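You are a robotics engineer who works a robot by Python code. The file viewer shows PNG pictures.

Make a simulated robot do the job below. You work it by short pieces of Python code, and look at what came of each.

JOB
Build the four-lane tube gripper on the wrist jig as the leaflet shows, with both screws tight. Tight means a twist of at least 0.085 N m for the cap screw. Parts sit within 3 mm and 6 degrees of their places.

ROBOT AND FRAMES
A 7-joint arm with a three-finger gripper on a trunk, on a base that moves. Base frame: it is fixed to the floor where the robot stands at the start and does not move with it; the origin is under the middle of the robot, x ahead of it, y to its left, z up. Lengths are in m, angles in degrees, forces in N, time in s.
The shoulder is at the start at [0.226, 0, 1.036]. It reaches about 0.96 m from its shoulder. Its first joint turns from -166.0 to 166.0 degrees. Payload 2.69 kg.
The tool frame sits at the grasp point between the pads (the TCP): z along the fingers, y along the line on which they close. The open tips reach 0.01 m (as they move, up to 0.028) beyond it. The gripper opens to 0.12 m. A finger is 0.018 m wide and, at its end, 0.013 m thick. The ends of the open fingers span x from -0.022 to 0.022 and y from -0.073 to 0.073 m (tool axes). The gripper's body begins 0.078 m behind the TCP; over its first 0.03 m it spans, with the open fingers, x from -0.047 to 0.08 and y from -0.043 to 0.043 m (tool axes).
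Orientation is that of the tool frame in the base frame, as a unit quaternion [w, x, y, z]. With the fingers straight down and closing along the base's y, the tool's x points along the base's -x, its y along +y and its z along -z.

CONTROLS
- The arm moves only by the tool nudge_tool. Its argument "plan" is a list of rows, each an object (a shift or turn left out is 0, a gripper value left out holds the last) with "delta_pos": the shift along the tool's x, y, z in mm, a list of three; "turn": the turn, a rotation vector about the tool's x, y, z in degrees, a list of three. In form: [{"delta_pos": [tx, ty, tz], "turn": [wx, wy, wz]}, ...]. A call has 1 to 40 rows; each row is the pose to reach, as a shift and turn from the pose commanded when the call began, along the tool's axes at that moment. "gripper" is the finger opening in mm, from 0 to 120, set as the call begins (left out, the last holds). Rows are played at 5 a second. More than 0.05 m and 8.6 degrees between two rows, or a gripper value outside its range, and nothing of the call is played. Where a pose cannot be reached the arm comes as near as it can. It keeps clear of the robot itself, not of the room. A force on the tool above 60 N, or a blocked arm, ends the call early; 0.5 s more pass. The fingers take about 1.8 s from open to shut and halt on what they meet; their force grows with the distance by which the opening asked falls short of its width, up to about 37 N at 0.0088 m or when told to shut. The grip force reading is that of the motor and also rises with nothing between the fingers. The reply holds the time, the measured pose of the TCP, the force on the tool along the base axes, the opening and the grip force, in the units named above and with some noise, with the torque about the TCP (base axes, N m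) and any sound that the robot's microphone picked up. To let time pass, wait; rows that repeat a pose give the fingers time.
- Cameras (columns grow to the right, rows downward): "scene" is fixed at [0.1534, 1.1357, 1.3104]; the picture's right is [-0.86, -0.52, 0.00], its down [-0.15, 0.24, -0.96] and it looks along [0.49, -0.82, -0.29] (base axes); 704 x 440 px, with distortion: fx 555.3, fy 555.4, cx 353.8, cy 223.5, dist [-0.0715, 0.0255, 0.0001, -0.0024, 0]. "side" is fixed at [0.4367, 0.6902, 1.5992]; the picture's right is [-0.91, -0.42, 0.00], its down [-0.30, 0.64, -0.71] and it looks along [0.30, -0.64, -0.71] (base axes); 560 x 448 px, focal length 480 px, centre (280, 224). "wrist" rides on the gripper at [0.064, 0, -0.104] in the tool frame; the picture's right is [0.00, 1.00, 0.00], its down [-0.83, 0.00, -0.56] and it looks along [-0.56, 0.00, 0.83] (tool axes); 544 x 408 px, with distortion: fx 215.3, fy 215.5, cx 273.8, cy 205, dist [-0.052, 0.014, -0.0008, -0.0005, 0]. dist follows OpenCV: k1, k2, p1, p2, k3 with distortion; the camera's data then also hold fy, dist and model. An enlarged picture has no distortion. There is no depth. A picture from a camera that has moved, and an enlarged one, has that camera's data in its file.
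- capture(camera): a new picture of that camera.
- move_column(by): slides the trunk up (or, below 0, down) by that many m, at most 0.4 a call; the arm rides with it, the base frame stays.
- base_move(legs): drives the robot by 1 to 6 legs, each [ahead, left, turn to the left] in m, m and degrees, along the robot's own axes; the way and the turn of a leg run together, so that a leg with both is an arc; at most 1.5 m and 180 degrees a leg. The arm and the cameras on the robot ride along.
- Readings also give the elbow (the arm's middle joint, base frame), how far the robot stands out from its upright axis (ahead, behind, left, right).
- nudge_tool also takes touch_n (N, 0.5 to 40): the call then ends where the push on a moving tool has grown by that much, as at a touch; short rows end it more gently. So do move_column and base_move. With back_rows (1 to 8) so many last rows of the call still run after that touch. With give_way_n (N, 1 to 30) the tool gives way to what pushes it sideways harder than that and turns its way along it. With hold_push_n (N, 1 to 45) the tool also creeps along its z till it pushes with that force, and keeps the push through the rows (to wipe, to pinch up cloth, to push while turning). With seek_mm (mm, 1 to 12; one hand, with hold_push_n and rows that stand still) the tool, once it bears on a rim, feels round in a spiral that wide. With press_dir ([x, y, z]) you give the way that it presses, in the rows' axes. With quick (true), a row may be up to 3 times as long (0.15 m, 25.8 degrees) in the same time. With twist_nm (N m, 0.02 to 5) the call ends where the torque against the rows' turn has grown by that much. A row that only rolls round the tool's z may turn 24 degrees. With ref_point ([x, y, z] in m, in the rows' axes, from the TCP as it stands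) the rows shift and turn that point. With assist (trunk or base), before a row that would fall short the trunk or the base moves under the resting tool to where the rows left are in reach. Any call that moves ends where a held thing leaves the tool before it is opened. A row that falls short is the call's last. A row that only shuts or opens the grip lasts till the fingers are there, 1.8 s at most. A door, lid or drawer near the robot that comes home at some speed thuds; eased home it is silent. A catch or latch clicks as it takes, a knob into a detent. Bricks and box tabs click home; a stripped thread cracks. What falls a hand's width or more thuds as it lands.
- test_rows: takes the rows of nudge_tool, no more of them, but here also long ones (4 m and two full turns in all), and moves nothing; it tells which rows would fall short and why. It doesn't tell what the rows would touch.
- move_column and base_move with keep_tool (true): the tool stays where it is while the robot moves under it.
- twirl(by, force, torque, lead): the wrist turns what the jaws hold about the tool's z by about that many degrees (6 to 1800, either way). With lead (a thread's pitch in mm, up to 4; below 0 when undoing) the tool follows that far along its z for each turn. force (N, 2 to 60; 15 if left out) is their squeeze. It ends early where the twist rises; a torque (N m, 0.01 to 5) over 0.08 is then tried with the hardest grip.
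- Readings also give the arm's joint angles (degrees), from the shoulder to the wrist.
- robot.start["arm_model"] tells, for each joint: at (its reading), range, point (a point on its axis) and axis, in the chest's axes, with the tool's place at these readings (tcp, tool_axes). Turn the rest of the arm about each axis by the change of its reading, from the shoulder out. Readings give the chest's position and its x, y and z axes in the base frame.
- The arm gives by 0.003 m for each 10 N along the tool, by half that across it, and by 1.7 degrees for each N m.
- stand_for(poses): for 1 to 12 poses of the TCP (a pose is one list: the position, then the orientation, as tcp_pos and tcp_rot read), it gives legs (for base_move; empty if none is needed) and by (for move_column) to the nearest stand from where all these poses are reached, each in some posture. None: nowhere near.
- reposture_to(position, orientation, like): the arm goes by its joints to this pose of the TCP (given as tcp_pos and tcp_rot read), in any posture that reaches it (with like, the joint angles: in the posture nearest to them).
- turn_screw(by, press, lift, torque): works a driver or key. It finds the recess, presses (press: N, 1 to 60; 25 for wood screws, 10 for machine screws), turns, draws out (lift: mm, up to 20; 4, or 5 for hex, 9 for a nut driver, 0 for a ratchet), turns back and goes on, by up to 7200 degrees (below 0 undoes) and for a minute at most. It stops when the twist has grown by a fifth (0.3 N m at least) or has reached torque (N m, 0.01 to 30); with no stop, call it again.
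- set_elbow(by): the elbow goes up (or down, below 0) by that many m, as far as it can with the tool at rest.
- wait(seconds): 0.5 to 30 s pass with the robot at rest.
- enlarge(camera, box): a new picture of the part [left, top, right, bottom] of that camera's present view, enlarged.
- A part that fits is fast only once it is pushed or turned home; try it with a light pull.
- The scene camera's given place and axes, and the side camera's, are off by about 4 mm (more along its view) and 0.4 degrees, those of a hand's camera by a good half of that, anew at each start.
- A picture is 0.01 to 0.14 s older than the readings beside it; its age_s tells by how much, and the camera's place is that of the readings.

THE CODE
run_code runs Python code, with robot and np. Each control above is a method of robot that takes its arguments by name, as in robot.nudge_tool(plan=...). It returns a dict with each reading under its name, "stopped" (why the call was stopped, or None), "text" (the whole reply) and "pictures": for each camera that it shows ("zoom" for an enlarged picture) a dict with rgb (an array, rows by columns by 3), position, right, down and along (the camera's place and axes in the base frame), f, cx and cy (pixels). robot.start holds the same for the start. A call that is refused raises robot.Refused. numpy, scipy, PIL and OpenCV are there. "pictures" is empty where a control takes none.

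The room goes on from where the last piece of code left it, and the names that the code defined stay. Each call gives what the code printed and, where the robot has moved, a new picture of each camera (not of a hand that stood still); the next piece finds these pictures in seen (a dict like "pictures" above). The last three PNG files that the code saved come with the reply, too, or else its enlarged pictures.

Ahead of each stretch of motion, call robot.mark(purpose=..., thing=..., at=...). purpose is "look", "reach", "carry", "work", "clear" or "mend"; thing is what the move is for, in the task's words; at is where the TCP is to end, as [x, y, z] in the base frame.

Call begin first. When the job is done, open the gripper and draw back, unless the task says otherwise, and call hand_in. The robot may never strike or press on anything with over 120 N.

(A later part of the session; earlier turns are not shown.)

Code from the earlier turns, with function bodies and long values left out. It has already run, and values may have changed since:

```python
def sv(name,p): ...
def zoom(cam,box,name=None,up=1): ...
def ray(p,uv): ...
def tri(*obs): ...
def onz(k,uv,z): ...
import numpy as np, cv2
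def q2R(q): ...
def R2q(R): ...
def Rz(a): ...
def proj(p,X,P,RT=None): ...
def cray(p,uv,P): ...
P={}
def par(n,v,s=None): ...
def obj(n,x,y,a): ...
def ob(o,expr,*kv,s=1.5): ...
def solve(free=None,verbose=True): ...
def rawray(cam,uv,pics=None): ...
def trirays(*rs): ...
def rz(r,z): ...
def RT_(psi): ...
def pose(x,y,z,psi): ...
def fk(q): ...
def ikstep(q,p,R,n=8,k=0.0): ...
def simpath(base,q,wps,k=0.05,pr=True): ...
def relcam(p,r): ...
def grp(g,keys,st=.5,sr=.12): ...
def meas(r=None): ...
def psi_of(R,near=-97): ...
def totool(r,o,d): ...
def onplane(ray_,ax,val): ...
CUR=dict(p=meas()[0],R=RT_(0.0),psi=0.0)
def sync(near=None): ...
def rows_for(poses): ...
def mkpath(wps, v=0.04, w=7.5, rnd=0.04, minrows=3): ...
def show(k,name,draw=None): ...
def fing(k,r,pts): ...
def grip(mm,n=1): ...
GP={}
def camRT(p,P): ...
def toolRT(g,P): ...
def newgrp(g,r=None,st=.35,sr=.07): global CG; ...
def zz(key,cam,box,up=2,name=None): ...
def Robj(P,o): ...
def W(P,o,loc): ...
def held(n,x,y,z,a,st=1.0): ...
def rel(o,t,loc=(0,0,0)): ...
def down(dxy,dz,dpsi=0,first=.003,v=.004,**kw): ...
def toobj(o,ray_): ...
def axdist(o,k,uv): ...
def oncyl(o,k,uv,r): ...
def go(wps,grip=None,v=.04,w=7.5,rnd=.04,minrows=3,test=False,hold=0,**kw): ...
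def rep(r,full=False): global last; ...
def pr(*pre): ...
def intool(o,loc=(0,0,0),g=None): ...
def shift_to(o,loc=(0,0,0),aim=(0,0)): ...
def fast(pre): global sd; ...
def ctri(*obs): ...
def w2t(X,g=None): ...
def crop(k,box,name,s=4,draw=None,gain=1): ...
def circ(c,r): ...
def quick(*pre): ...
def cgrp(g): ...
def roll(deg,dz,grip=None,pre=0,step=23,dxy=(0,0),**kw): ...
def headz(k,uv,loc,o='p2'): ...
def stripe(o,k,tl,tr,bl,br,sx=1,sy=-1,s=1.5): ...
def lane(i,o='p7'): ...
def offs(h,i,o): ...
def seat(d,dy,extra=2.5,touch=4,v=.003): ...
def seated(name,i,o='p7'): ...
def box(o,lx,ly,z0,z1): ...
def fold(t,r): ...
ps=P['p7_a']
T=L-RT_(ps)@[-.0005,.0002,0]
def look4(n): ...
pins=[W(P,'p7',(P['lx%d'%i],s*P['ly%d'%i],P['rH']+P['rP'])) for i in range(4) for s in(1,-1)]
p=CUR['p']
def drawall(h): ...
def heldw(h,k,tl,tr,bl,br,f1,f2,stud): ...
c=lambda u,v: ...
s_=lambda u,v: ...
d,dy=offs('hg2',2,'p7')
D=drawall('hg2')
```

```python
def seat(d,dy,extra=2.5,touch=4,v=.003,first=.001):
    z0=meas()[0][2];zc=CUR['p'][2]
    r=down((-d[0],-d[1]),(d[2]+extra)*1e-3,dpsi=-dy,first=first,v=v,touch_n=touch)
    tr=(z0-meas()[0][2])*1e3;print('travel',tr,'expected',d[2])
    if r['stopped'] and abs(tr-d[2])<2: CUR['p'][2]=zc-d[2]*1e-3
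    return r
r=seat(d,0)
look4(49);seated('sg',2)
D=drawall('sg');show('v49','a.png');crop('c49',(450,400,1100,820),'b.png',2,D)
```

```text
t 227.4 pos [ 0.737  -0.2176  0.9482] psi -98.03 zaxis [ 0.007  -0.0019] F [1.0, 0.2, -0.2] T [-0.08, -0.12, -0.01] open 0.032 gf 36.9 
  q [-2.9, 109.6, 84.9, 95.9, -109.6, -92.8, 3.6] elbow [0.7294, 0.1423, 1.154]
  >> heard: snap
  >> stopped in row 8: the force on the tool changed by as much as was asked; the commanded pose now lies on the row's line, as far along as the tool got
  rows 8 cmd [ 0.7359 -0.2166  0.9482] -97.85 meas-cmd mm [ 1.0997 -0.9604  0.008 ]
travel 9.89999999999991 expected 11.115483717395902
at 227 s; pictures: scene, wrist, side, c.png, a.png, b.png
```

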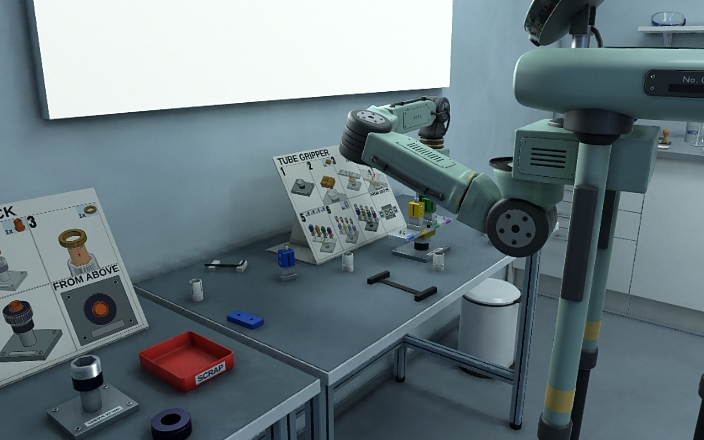

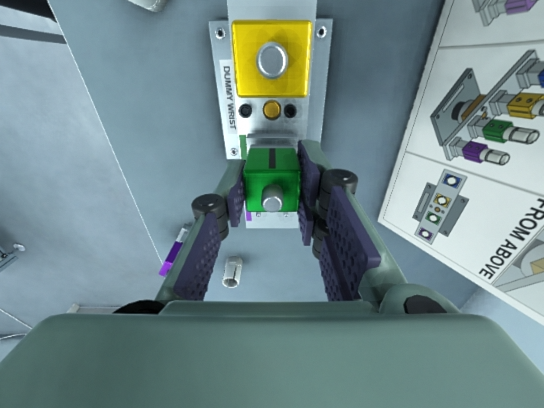

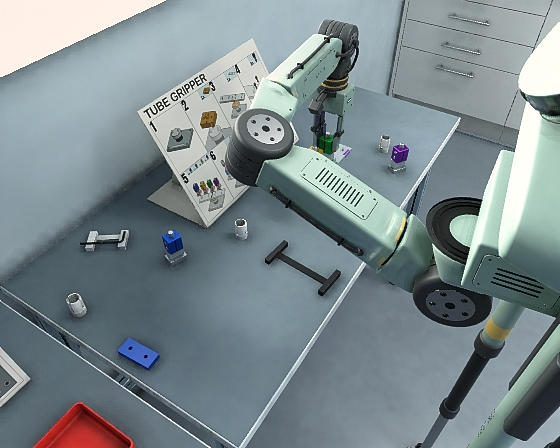

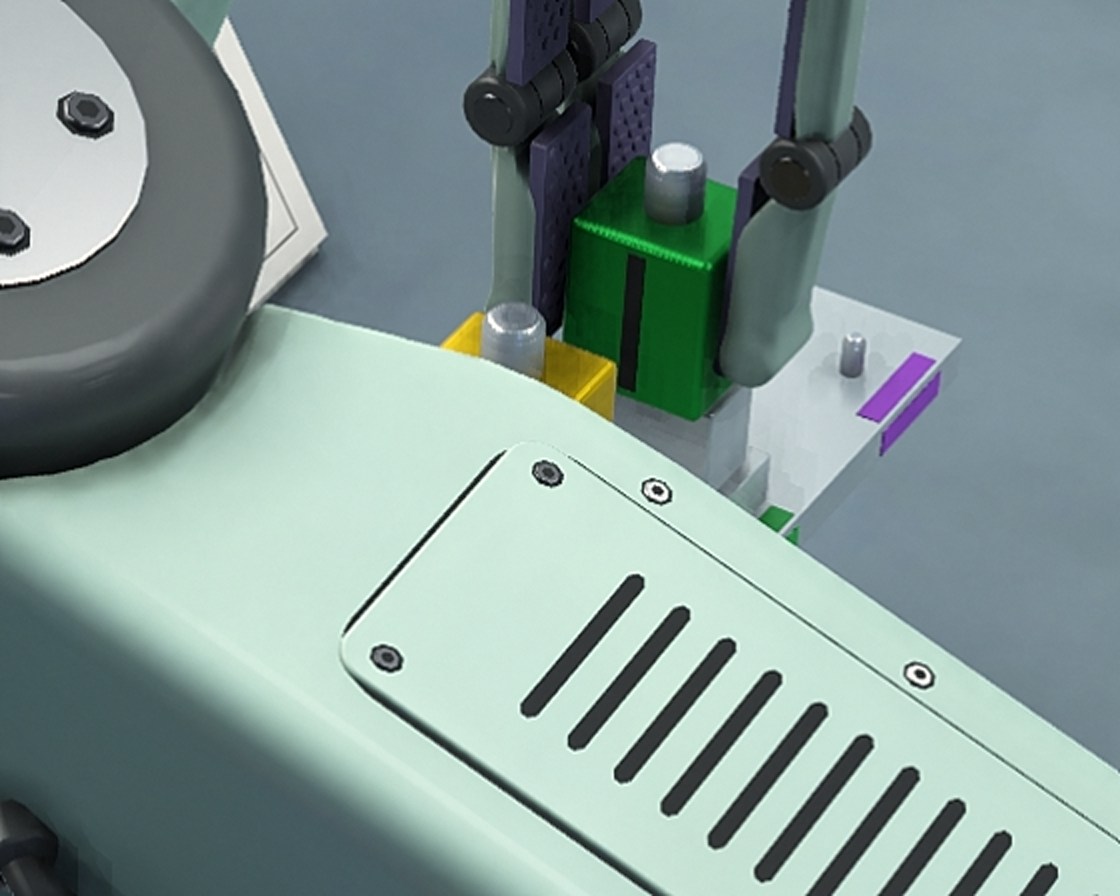

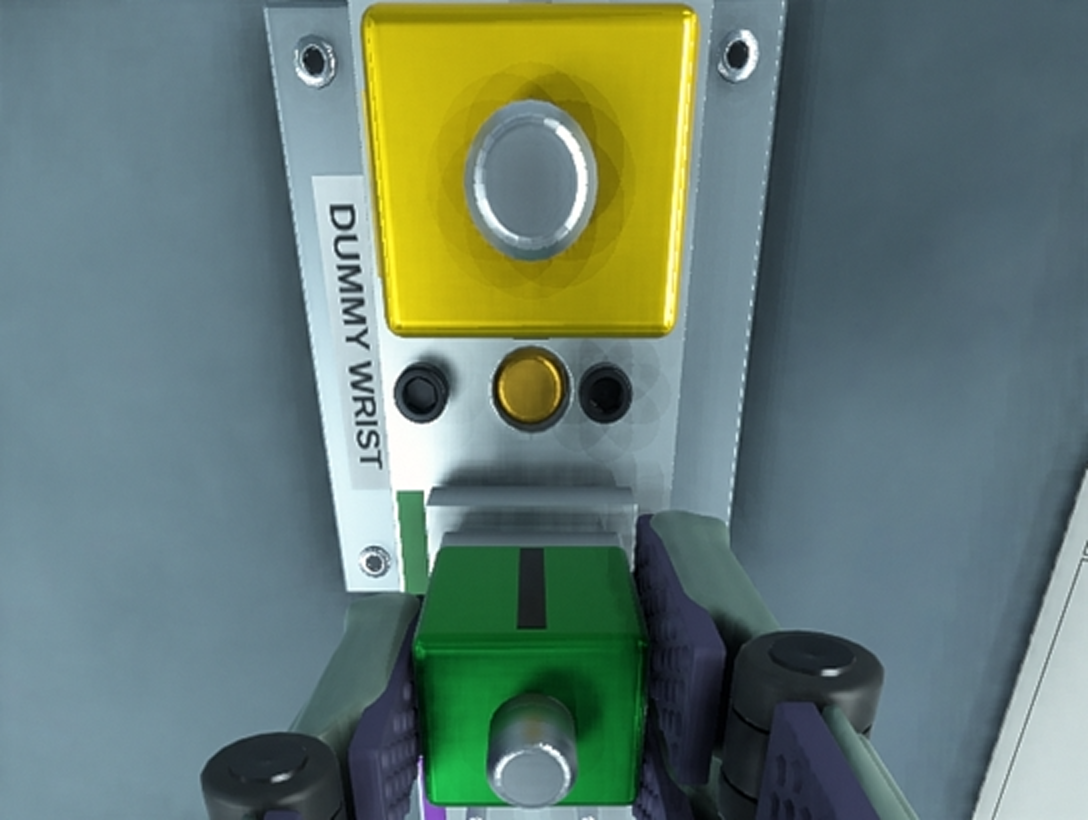

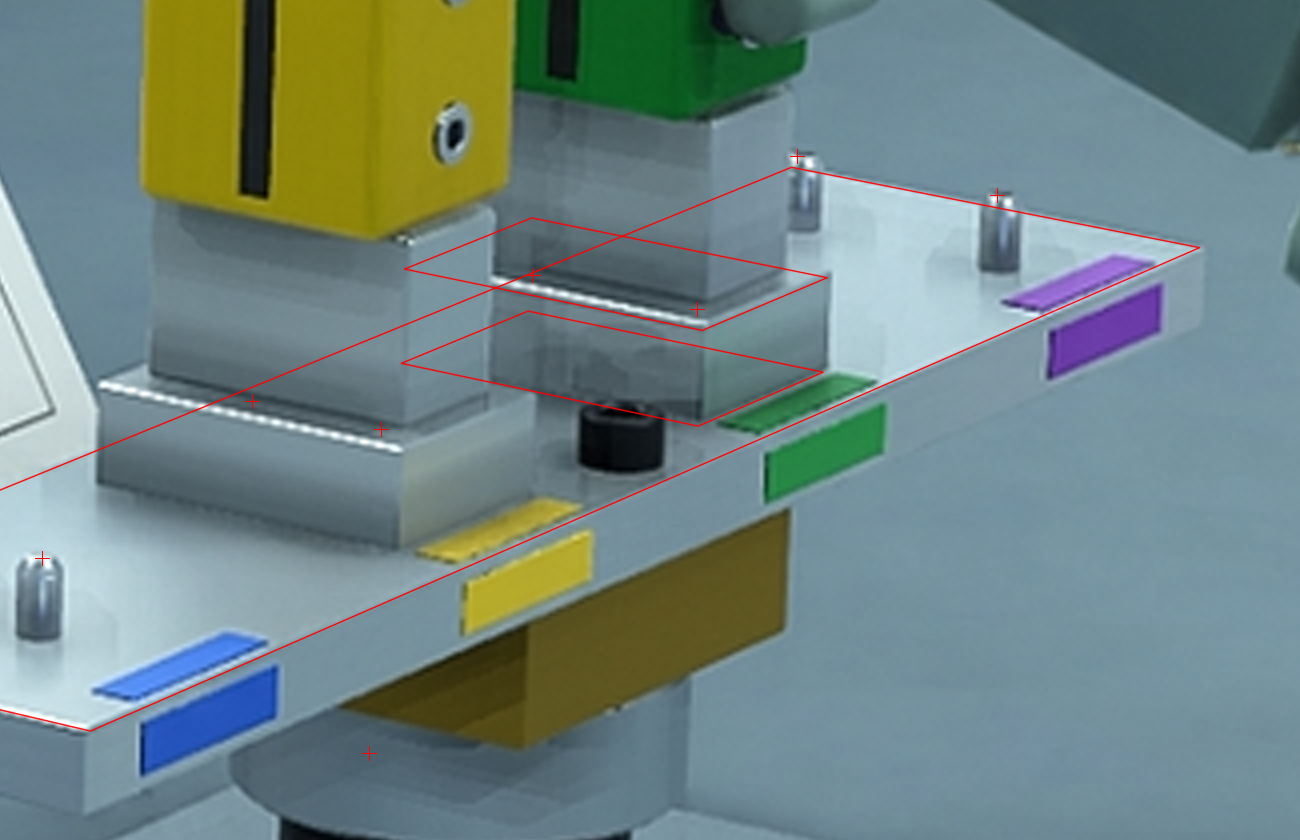

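```python
fold((1.4,-.5,-1.2),(0,0,0))
zz('s50','side',[355,120,448,194.4])
show('s50','a.png',box('pur',P['fL'],P['fW'],0,P['fH'])+[W(P,'pur',(0,0,P['cH'])),circ((P['t3_x']*1e-3,P['t3_y']*1e-3,.8435),13.5)])
ps=P['pur_a']+90
T=np.array([P['pur_x'],P['pur_y']])*1e-3-(RT_(ps)@[-.0005,.0002,0])[:2]
p=CUR['p']
wp=[(p[0],p[1],1.005,CUR['psi']),(.66,-.29,1.0,-68),(T[0],T[1],.96,ps),(T[0],T[1],.922,ps)]
go(wp,test=True)
```

```text
12 every row is in reach
at 227 s; pictures: scene, wrist, side, a.png
```

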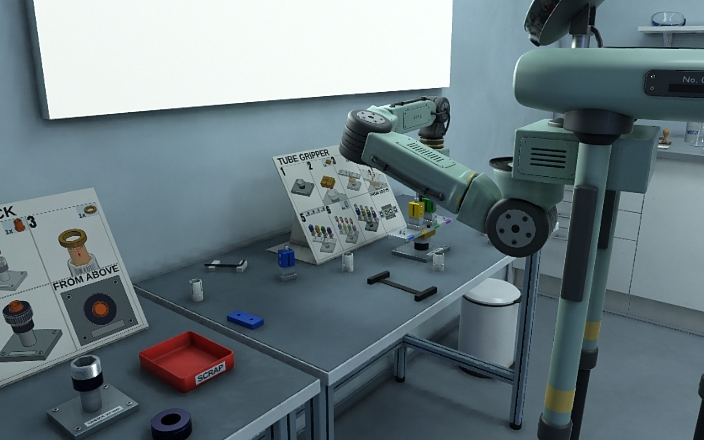

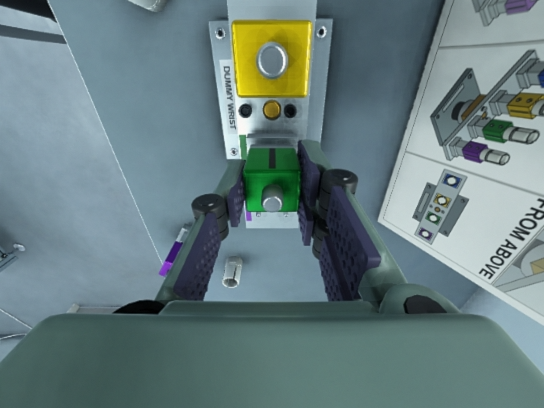

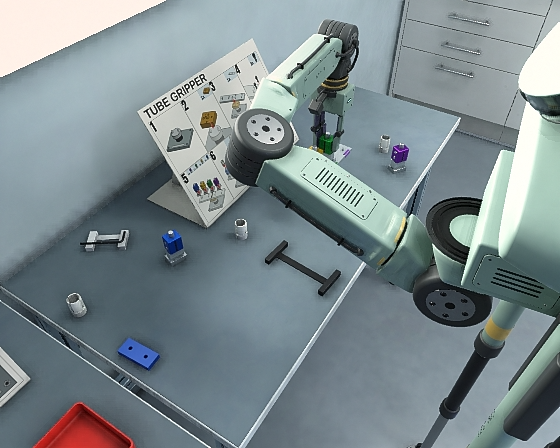

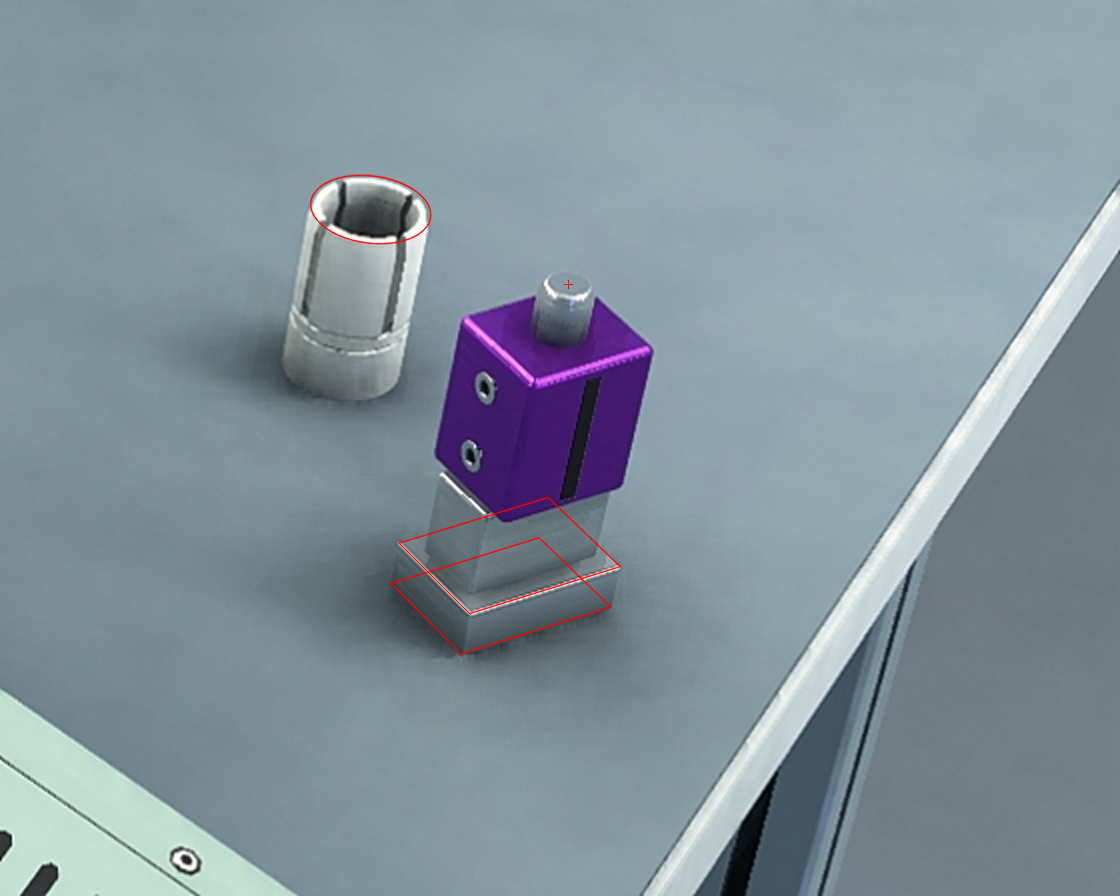

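```python
robot.mark(purpose='clear',thing='green cylinder',at=[p[0],p[1],1.0])
r=grip(50)
robot.mark(purpose='reach',thing='purple cylinder',at=[T[0],T[1],.8725])
r=go(wp,rnd=.02,hold=2)
newgrp('g51',st=1.0,sr=.25);GP['g51']=(CUR['p'].copy(),CUR['R'].copy())
zz('w51','wrist',[205,90,345,195]);zz('s51','side',[355,120,448,194.4]);zz('c51','scene',[365,175,482,248])
D=box('pur',P['fL'],P['fW'],0,P['fH'])+[W(P,'pur',(0,0,P['cH']))]
show('w51','a.png',D);show('s51','b.png',D)
```

```text
t 228.0 pos [ 0.7363 -0.2178  0.9488] psi -98.03 zaxis [ 0.007  -0.0019] F [0.5, -0.4, -0.8] T [-0.02, 0.03, -0.01] open 0.0501 gf 0.0 
  q [-3.0, 109.6, 84.8, 96.1, -109.6, -92.8, 3.5] elbow [0.7289, 0.1431, 1.1531]
  >> mean force: [0.02, -0.02, -0.06]
t 231.0 pos [ 0.585  -0.362   0.9209] psi -39.88 zaxis [-0.0012  0.0026] F [-0.8, 0.2, 0.9] T [0.0, 0.02, -0.02] open 0.0503 gf 0.0 
  q [24.9, 109.0, 91.7, 86.7, -109.1, -89.6, -71.4] elbow [0.6847, -0.0157, 1.1479]
  >> mean force: [0.17, -0.19, -0.33]
  rows 15 cmd [ 0.585  -0.3618  0.922 ] -40.03 meas-cmd mm [-0.0169 -0.2482 -1.1   ]
at 231 s; pictures: scene, wrist, side, a.png, b.png
```

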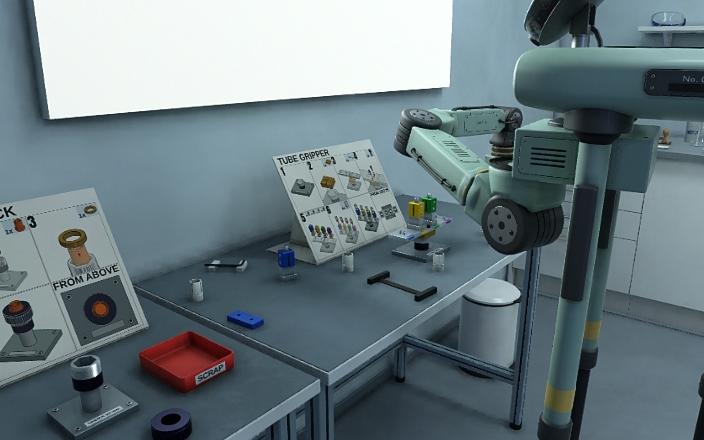

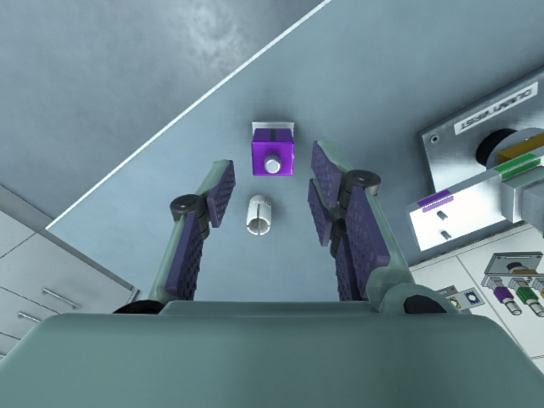

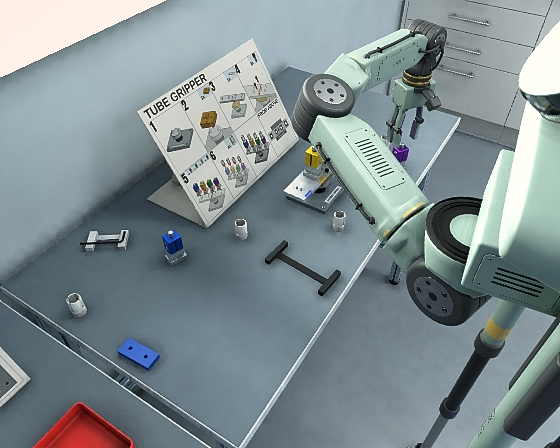

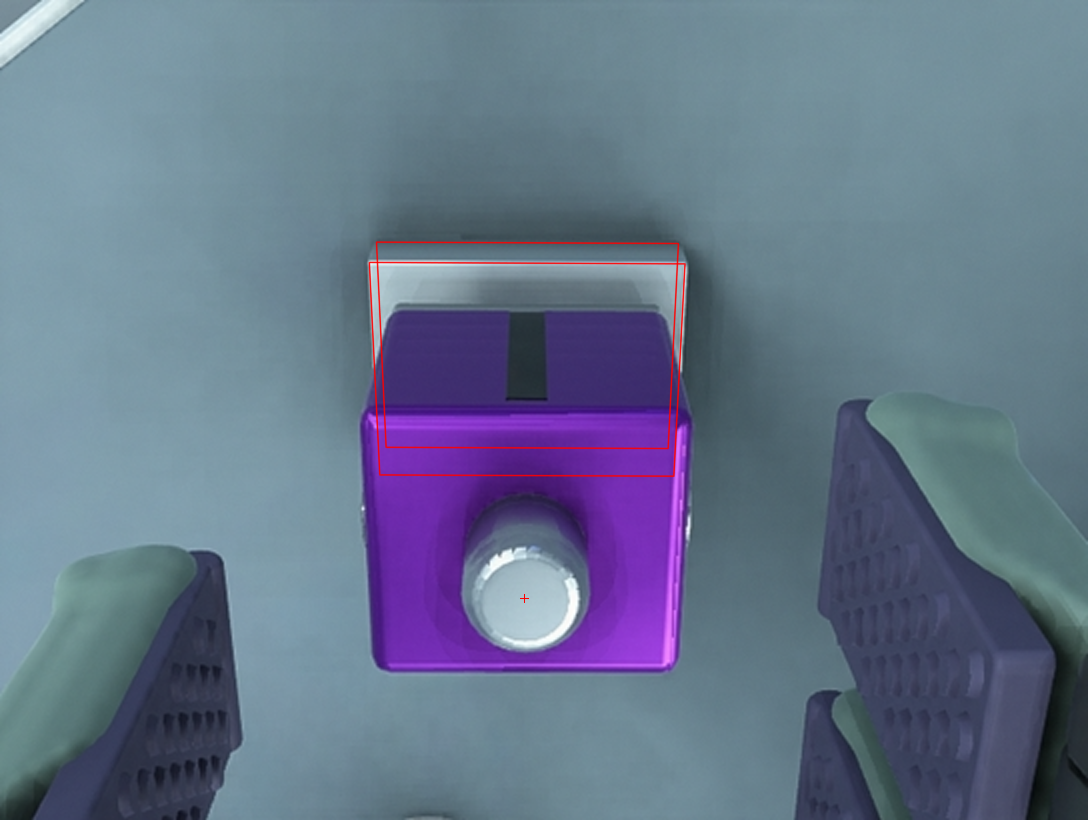

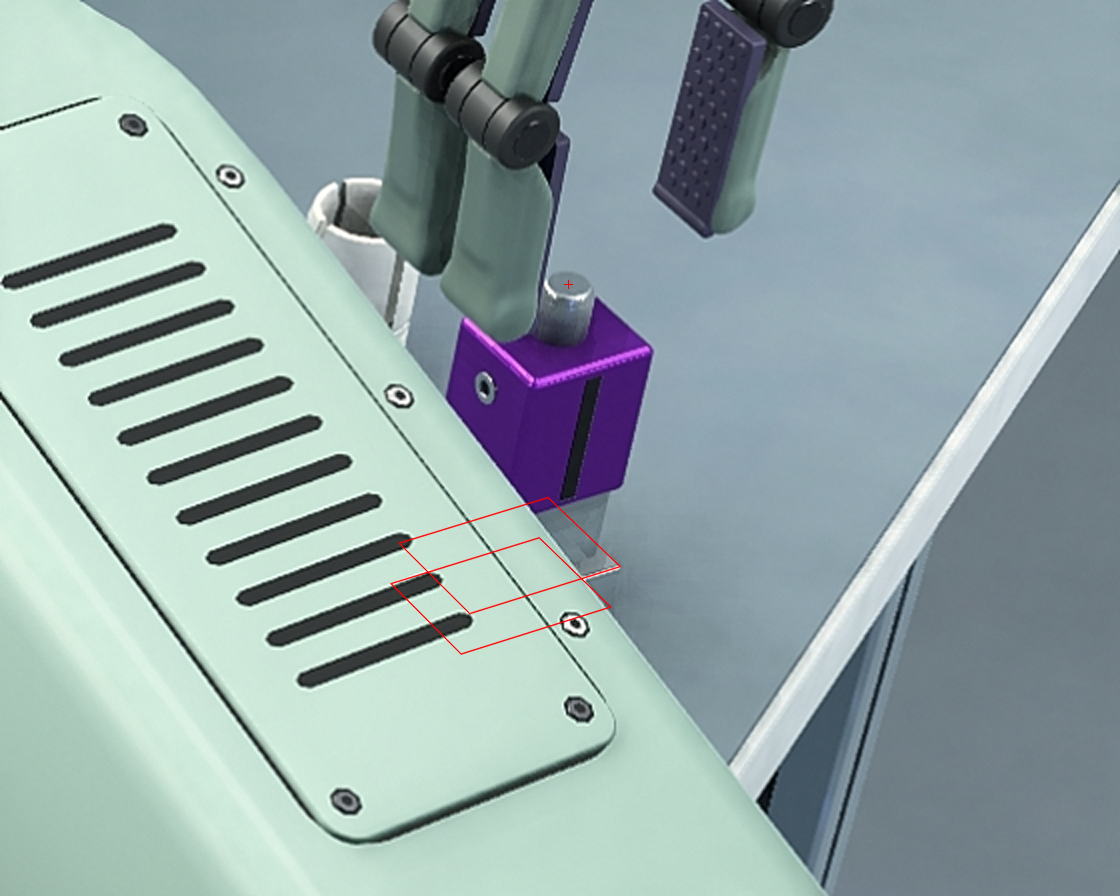

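```python
zz('w51t','wrist',[215,180,305,247.5],name='c.png')
p=CUR['p']
r=go([(p[0],p[1],.8730,CUR['psi'])],v=.018)
r=grip(20)
cgrp('g52');zz('w52','wrist',[205,110,345,215],name='a.png')
```

```text
t 232.5 pos [ 0.5856 -0.3606  0.8724] psi -39.88 zaxis [-0.0012  0.0026] F [-0.1, 0.0, -0.4] T [0.03, 0.01, -0.01] open 0.0503 gf 0.1 
  q [24.8, 105.9, 94.9, 88.9, -106.1, -85.6, -72.5] elbow [0.6893, -0.017, 1.1304]
  rows 6 cmd [ 0.585  -0.3618  0.873 ] -40.03 meas-cmd mm [ 0.5831  1.1518 -0.6   ]
t 233.5 pos [ 0.5856 -0.3606  0.8723] psi -39.88 zaxis [-0.0012  0.0026] F [0.5, 0.3, 0.4] T [0.0, -0.01, 0.0] open 0.0322 gf 34.4 
  q [24.8, 105.9, 94.9, 88.9, -106.1, -85.6, -72.5] elbow [0.6915, -0.0162, 1.1265]
  >> mean force: [0.16, 0.12, -0.08]
at 234 s; pictures: scene, wrist, side, c.png, a.png
```

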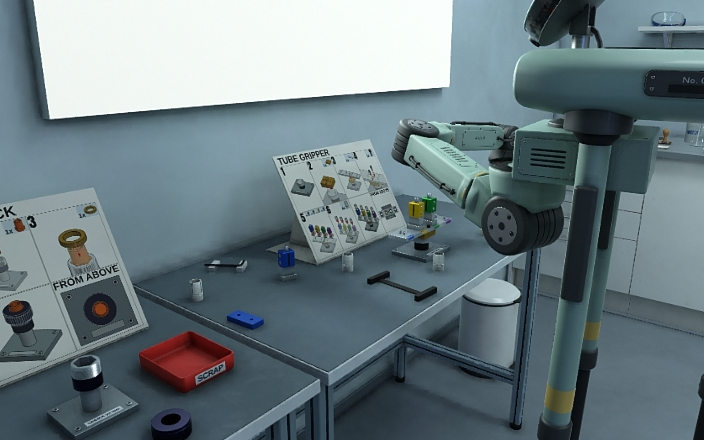

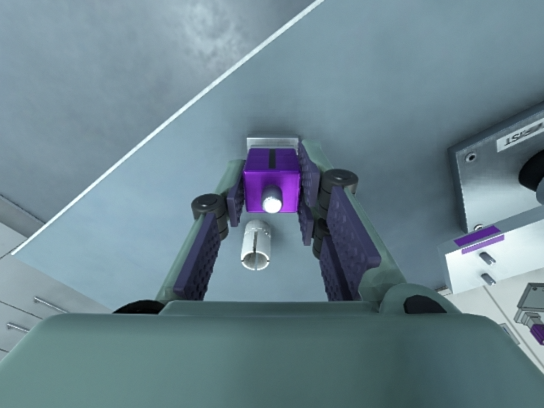

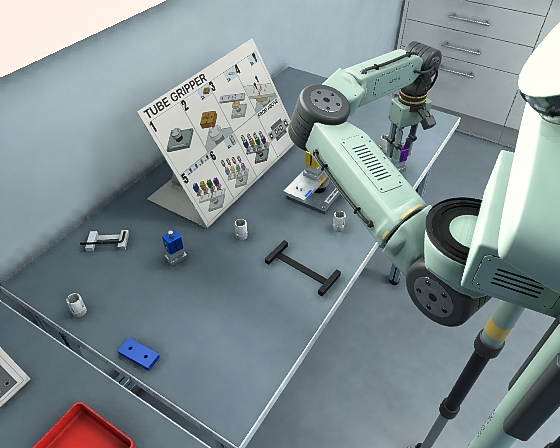

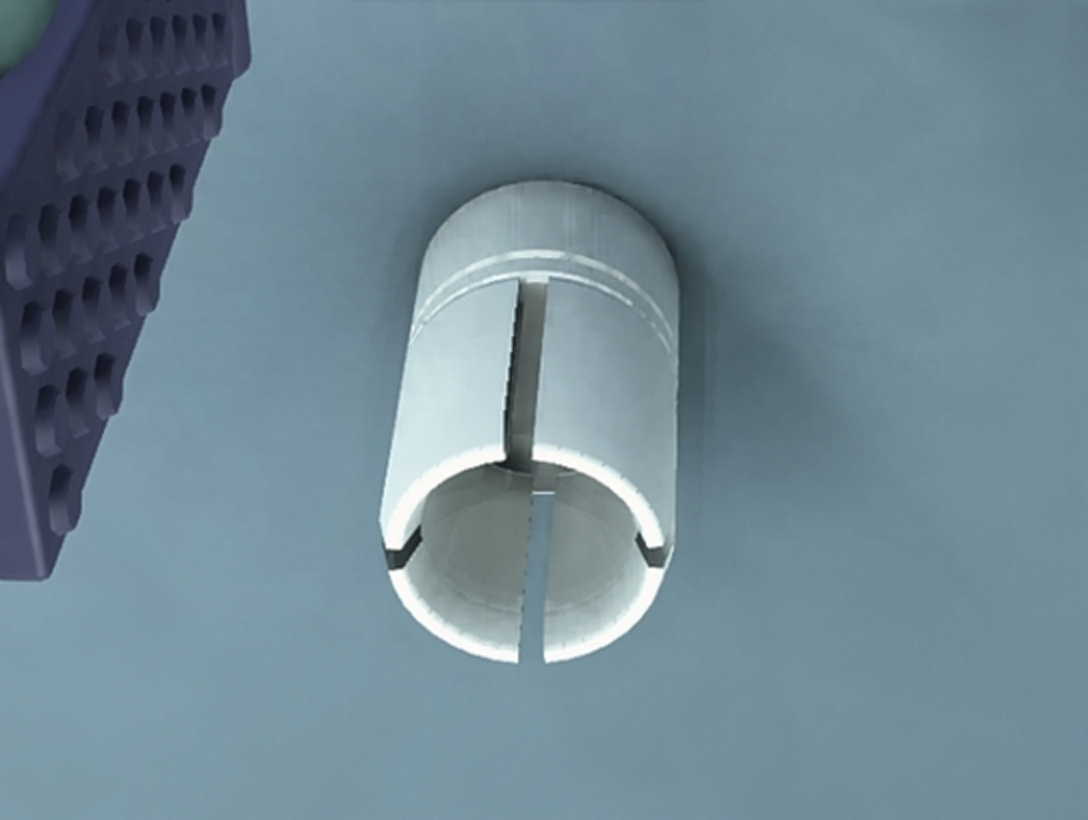

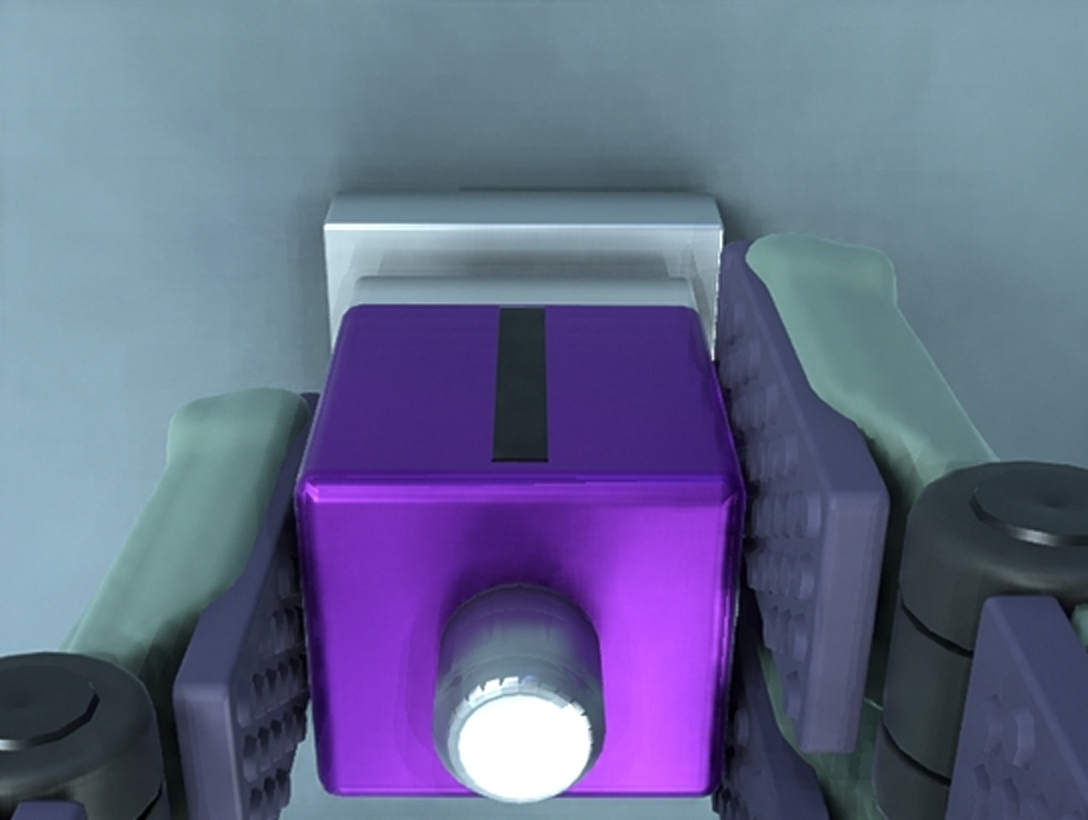

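```python
zz('w52t','wrist',[210,210,300,277.5])
ps=P['p7_a'];L=lane(3)
T=L-RT_(ps)@[-.0007,.0001,0];zs=.8730+(L[2]-.8)
print(T,zs)
robot.mark(purpose='carry',thing='purple cylinder',at=[T[0],T[1],zs])
p=CUR['p']
r=go([(p[0],p[1],.905,CUR['psi']),(.645,-.33,.985,-75),(T[0],T[1],.987,ps),(T[0],T[1],zs+.0135,ps)],v=.03,rnd=.02,hold=3)
look4(53)
held('hp',T[0]*1e3,T[1]*1e3,88.5,ps-90,.6)
D=drawall('hp')+[W(P,'sg',(0,0,P['cH']))];show('v53','a.png',D);show('c53','b.png',D);show('s53','c.png',D)
```

```text
[ 0.7294 -0.2796  0.8753] 0.9483476046376907
t 236.6 pos [ 0.7293 -0.2785  0.9619] psi -97.54 zaxis [0.0015 0.0013] F [-0.5, -0.3, -2.2] T [0.02, 0.03, 0.04] open 0.0322 gf 36.9 
  q [8.2, 106.2, 82.8, 84.7, -105.5, -98.5, 2.4] elbow [0.7251, 0.0773, 1.1351]
  >> mean force: [-0.15, -0.27, -1.51]
  rows 15 cmd [ 0.7294 -0.2796  0.9618] -97.62 meas-cmd mm [-0.0607  1.1178  0.0524]
at 237 s; pictures: scene, wrist, side, a.png, b.png, c.png
```

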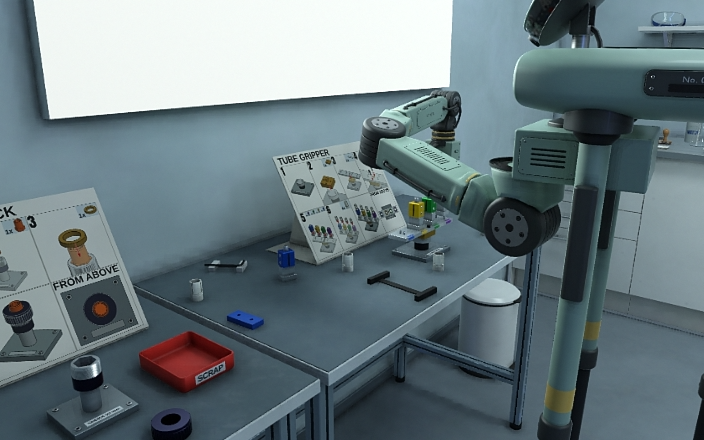

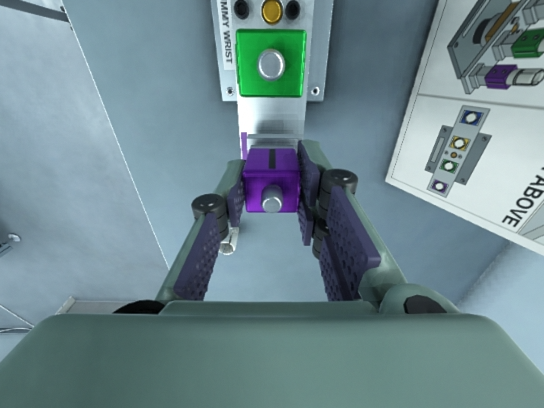

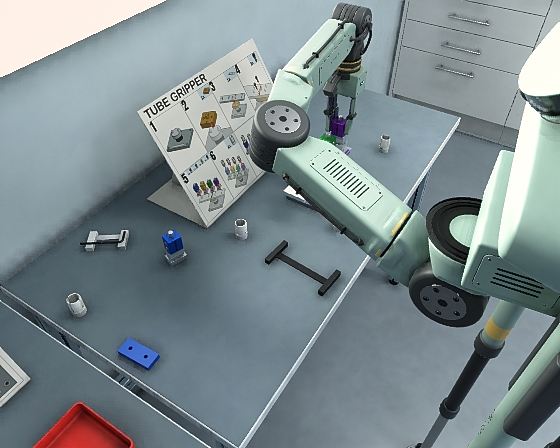

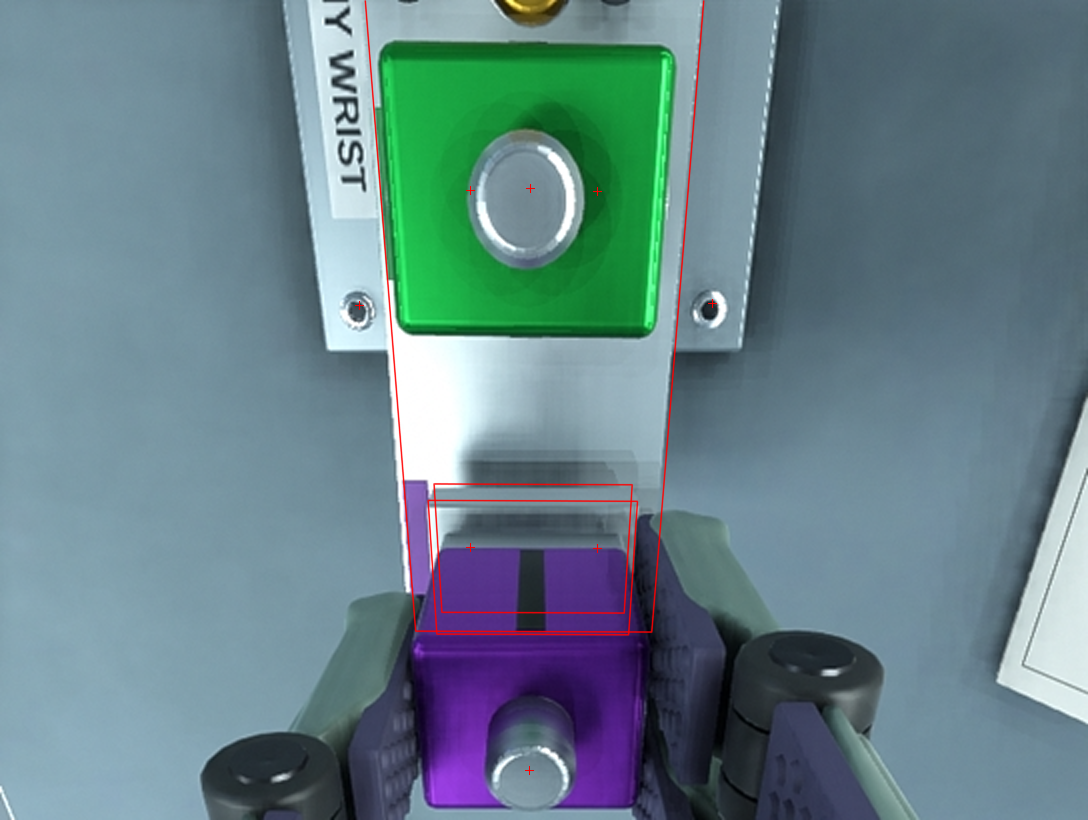

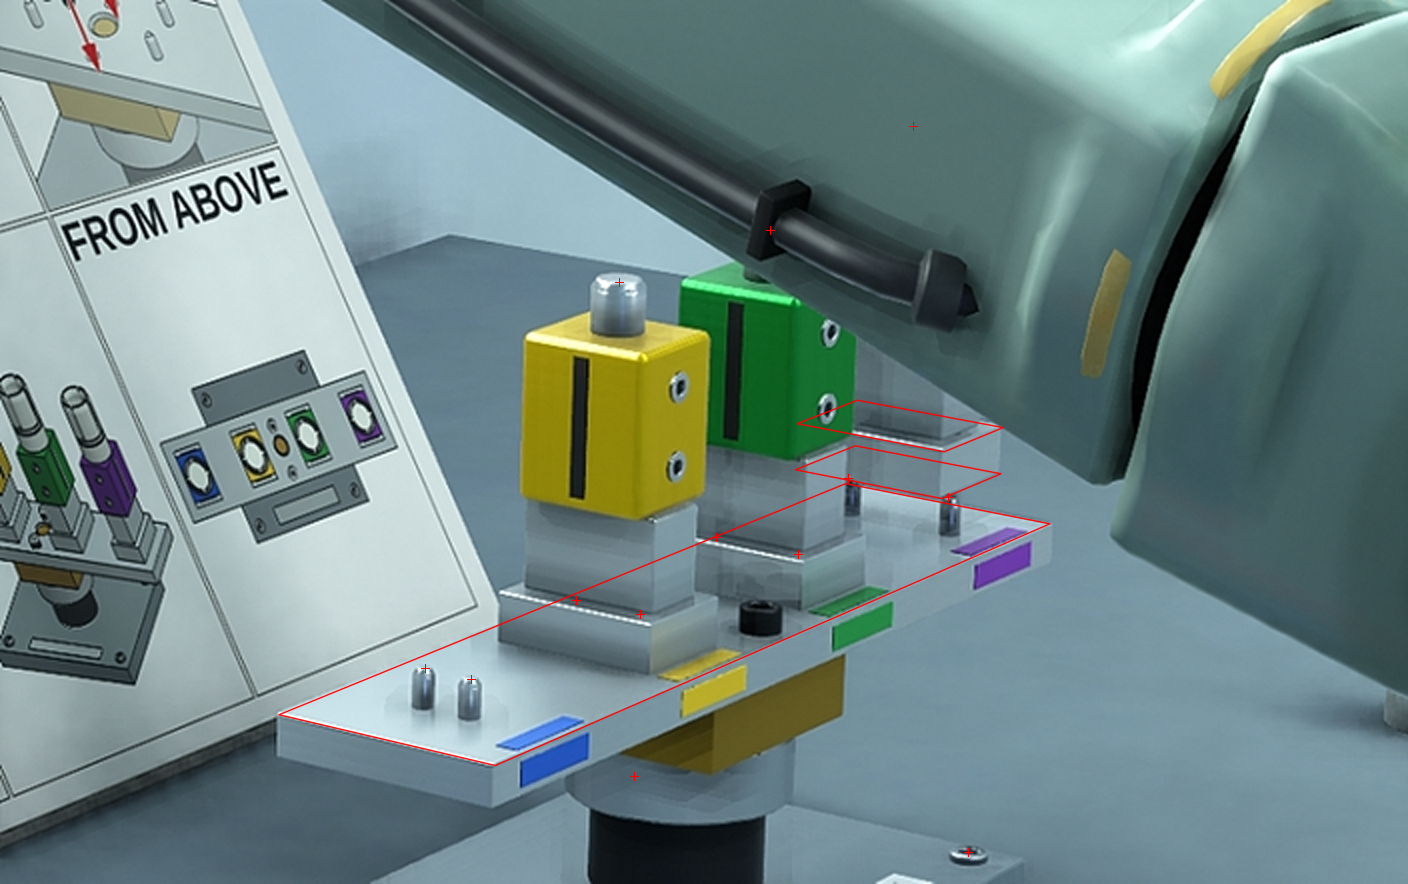

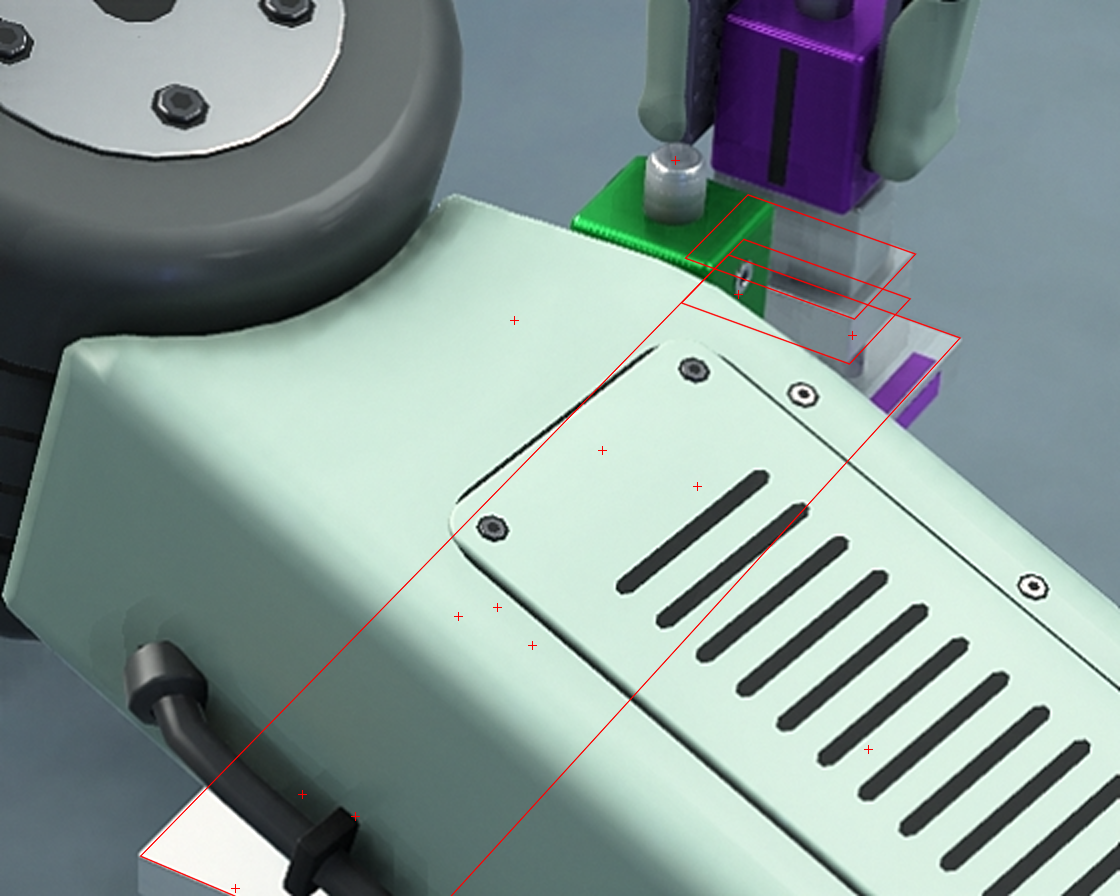

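```python
crop('c53',(800,380,1100,600),'a.png',4);crop('s53',(660,0,1000,440),'b.png',2);show('w53','c.png')
```

```text
at 237 s; pictures: a.png, b.png, c.png
```

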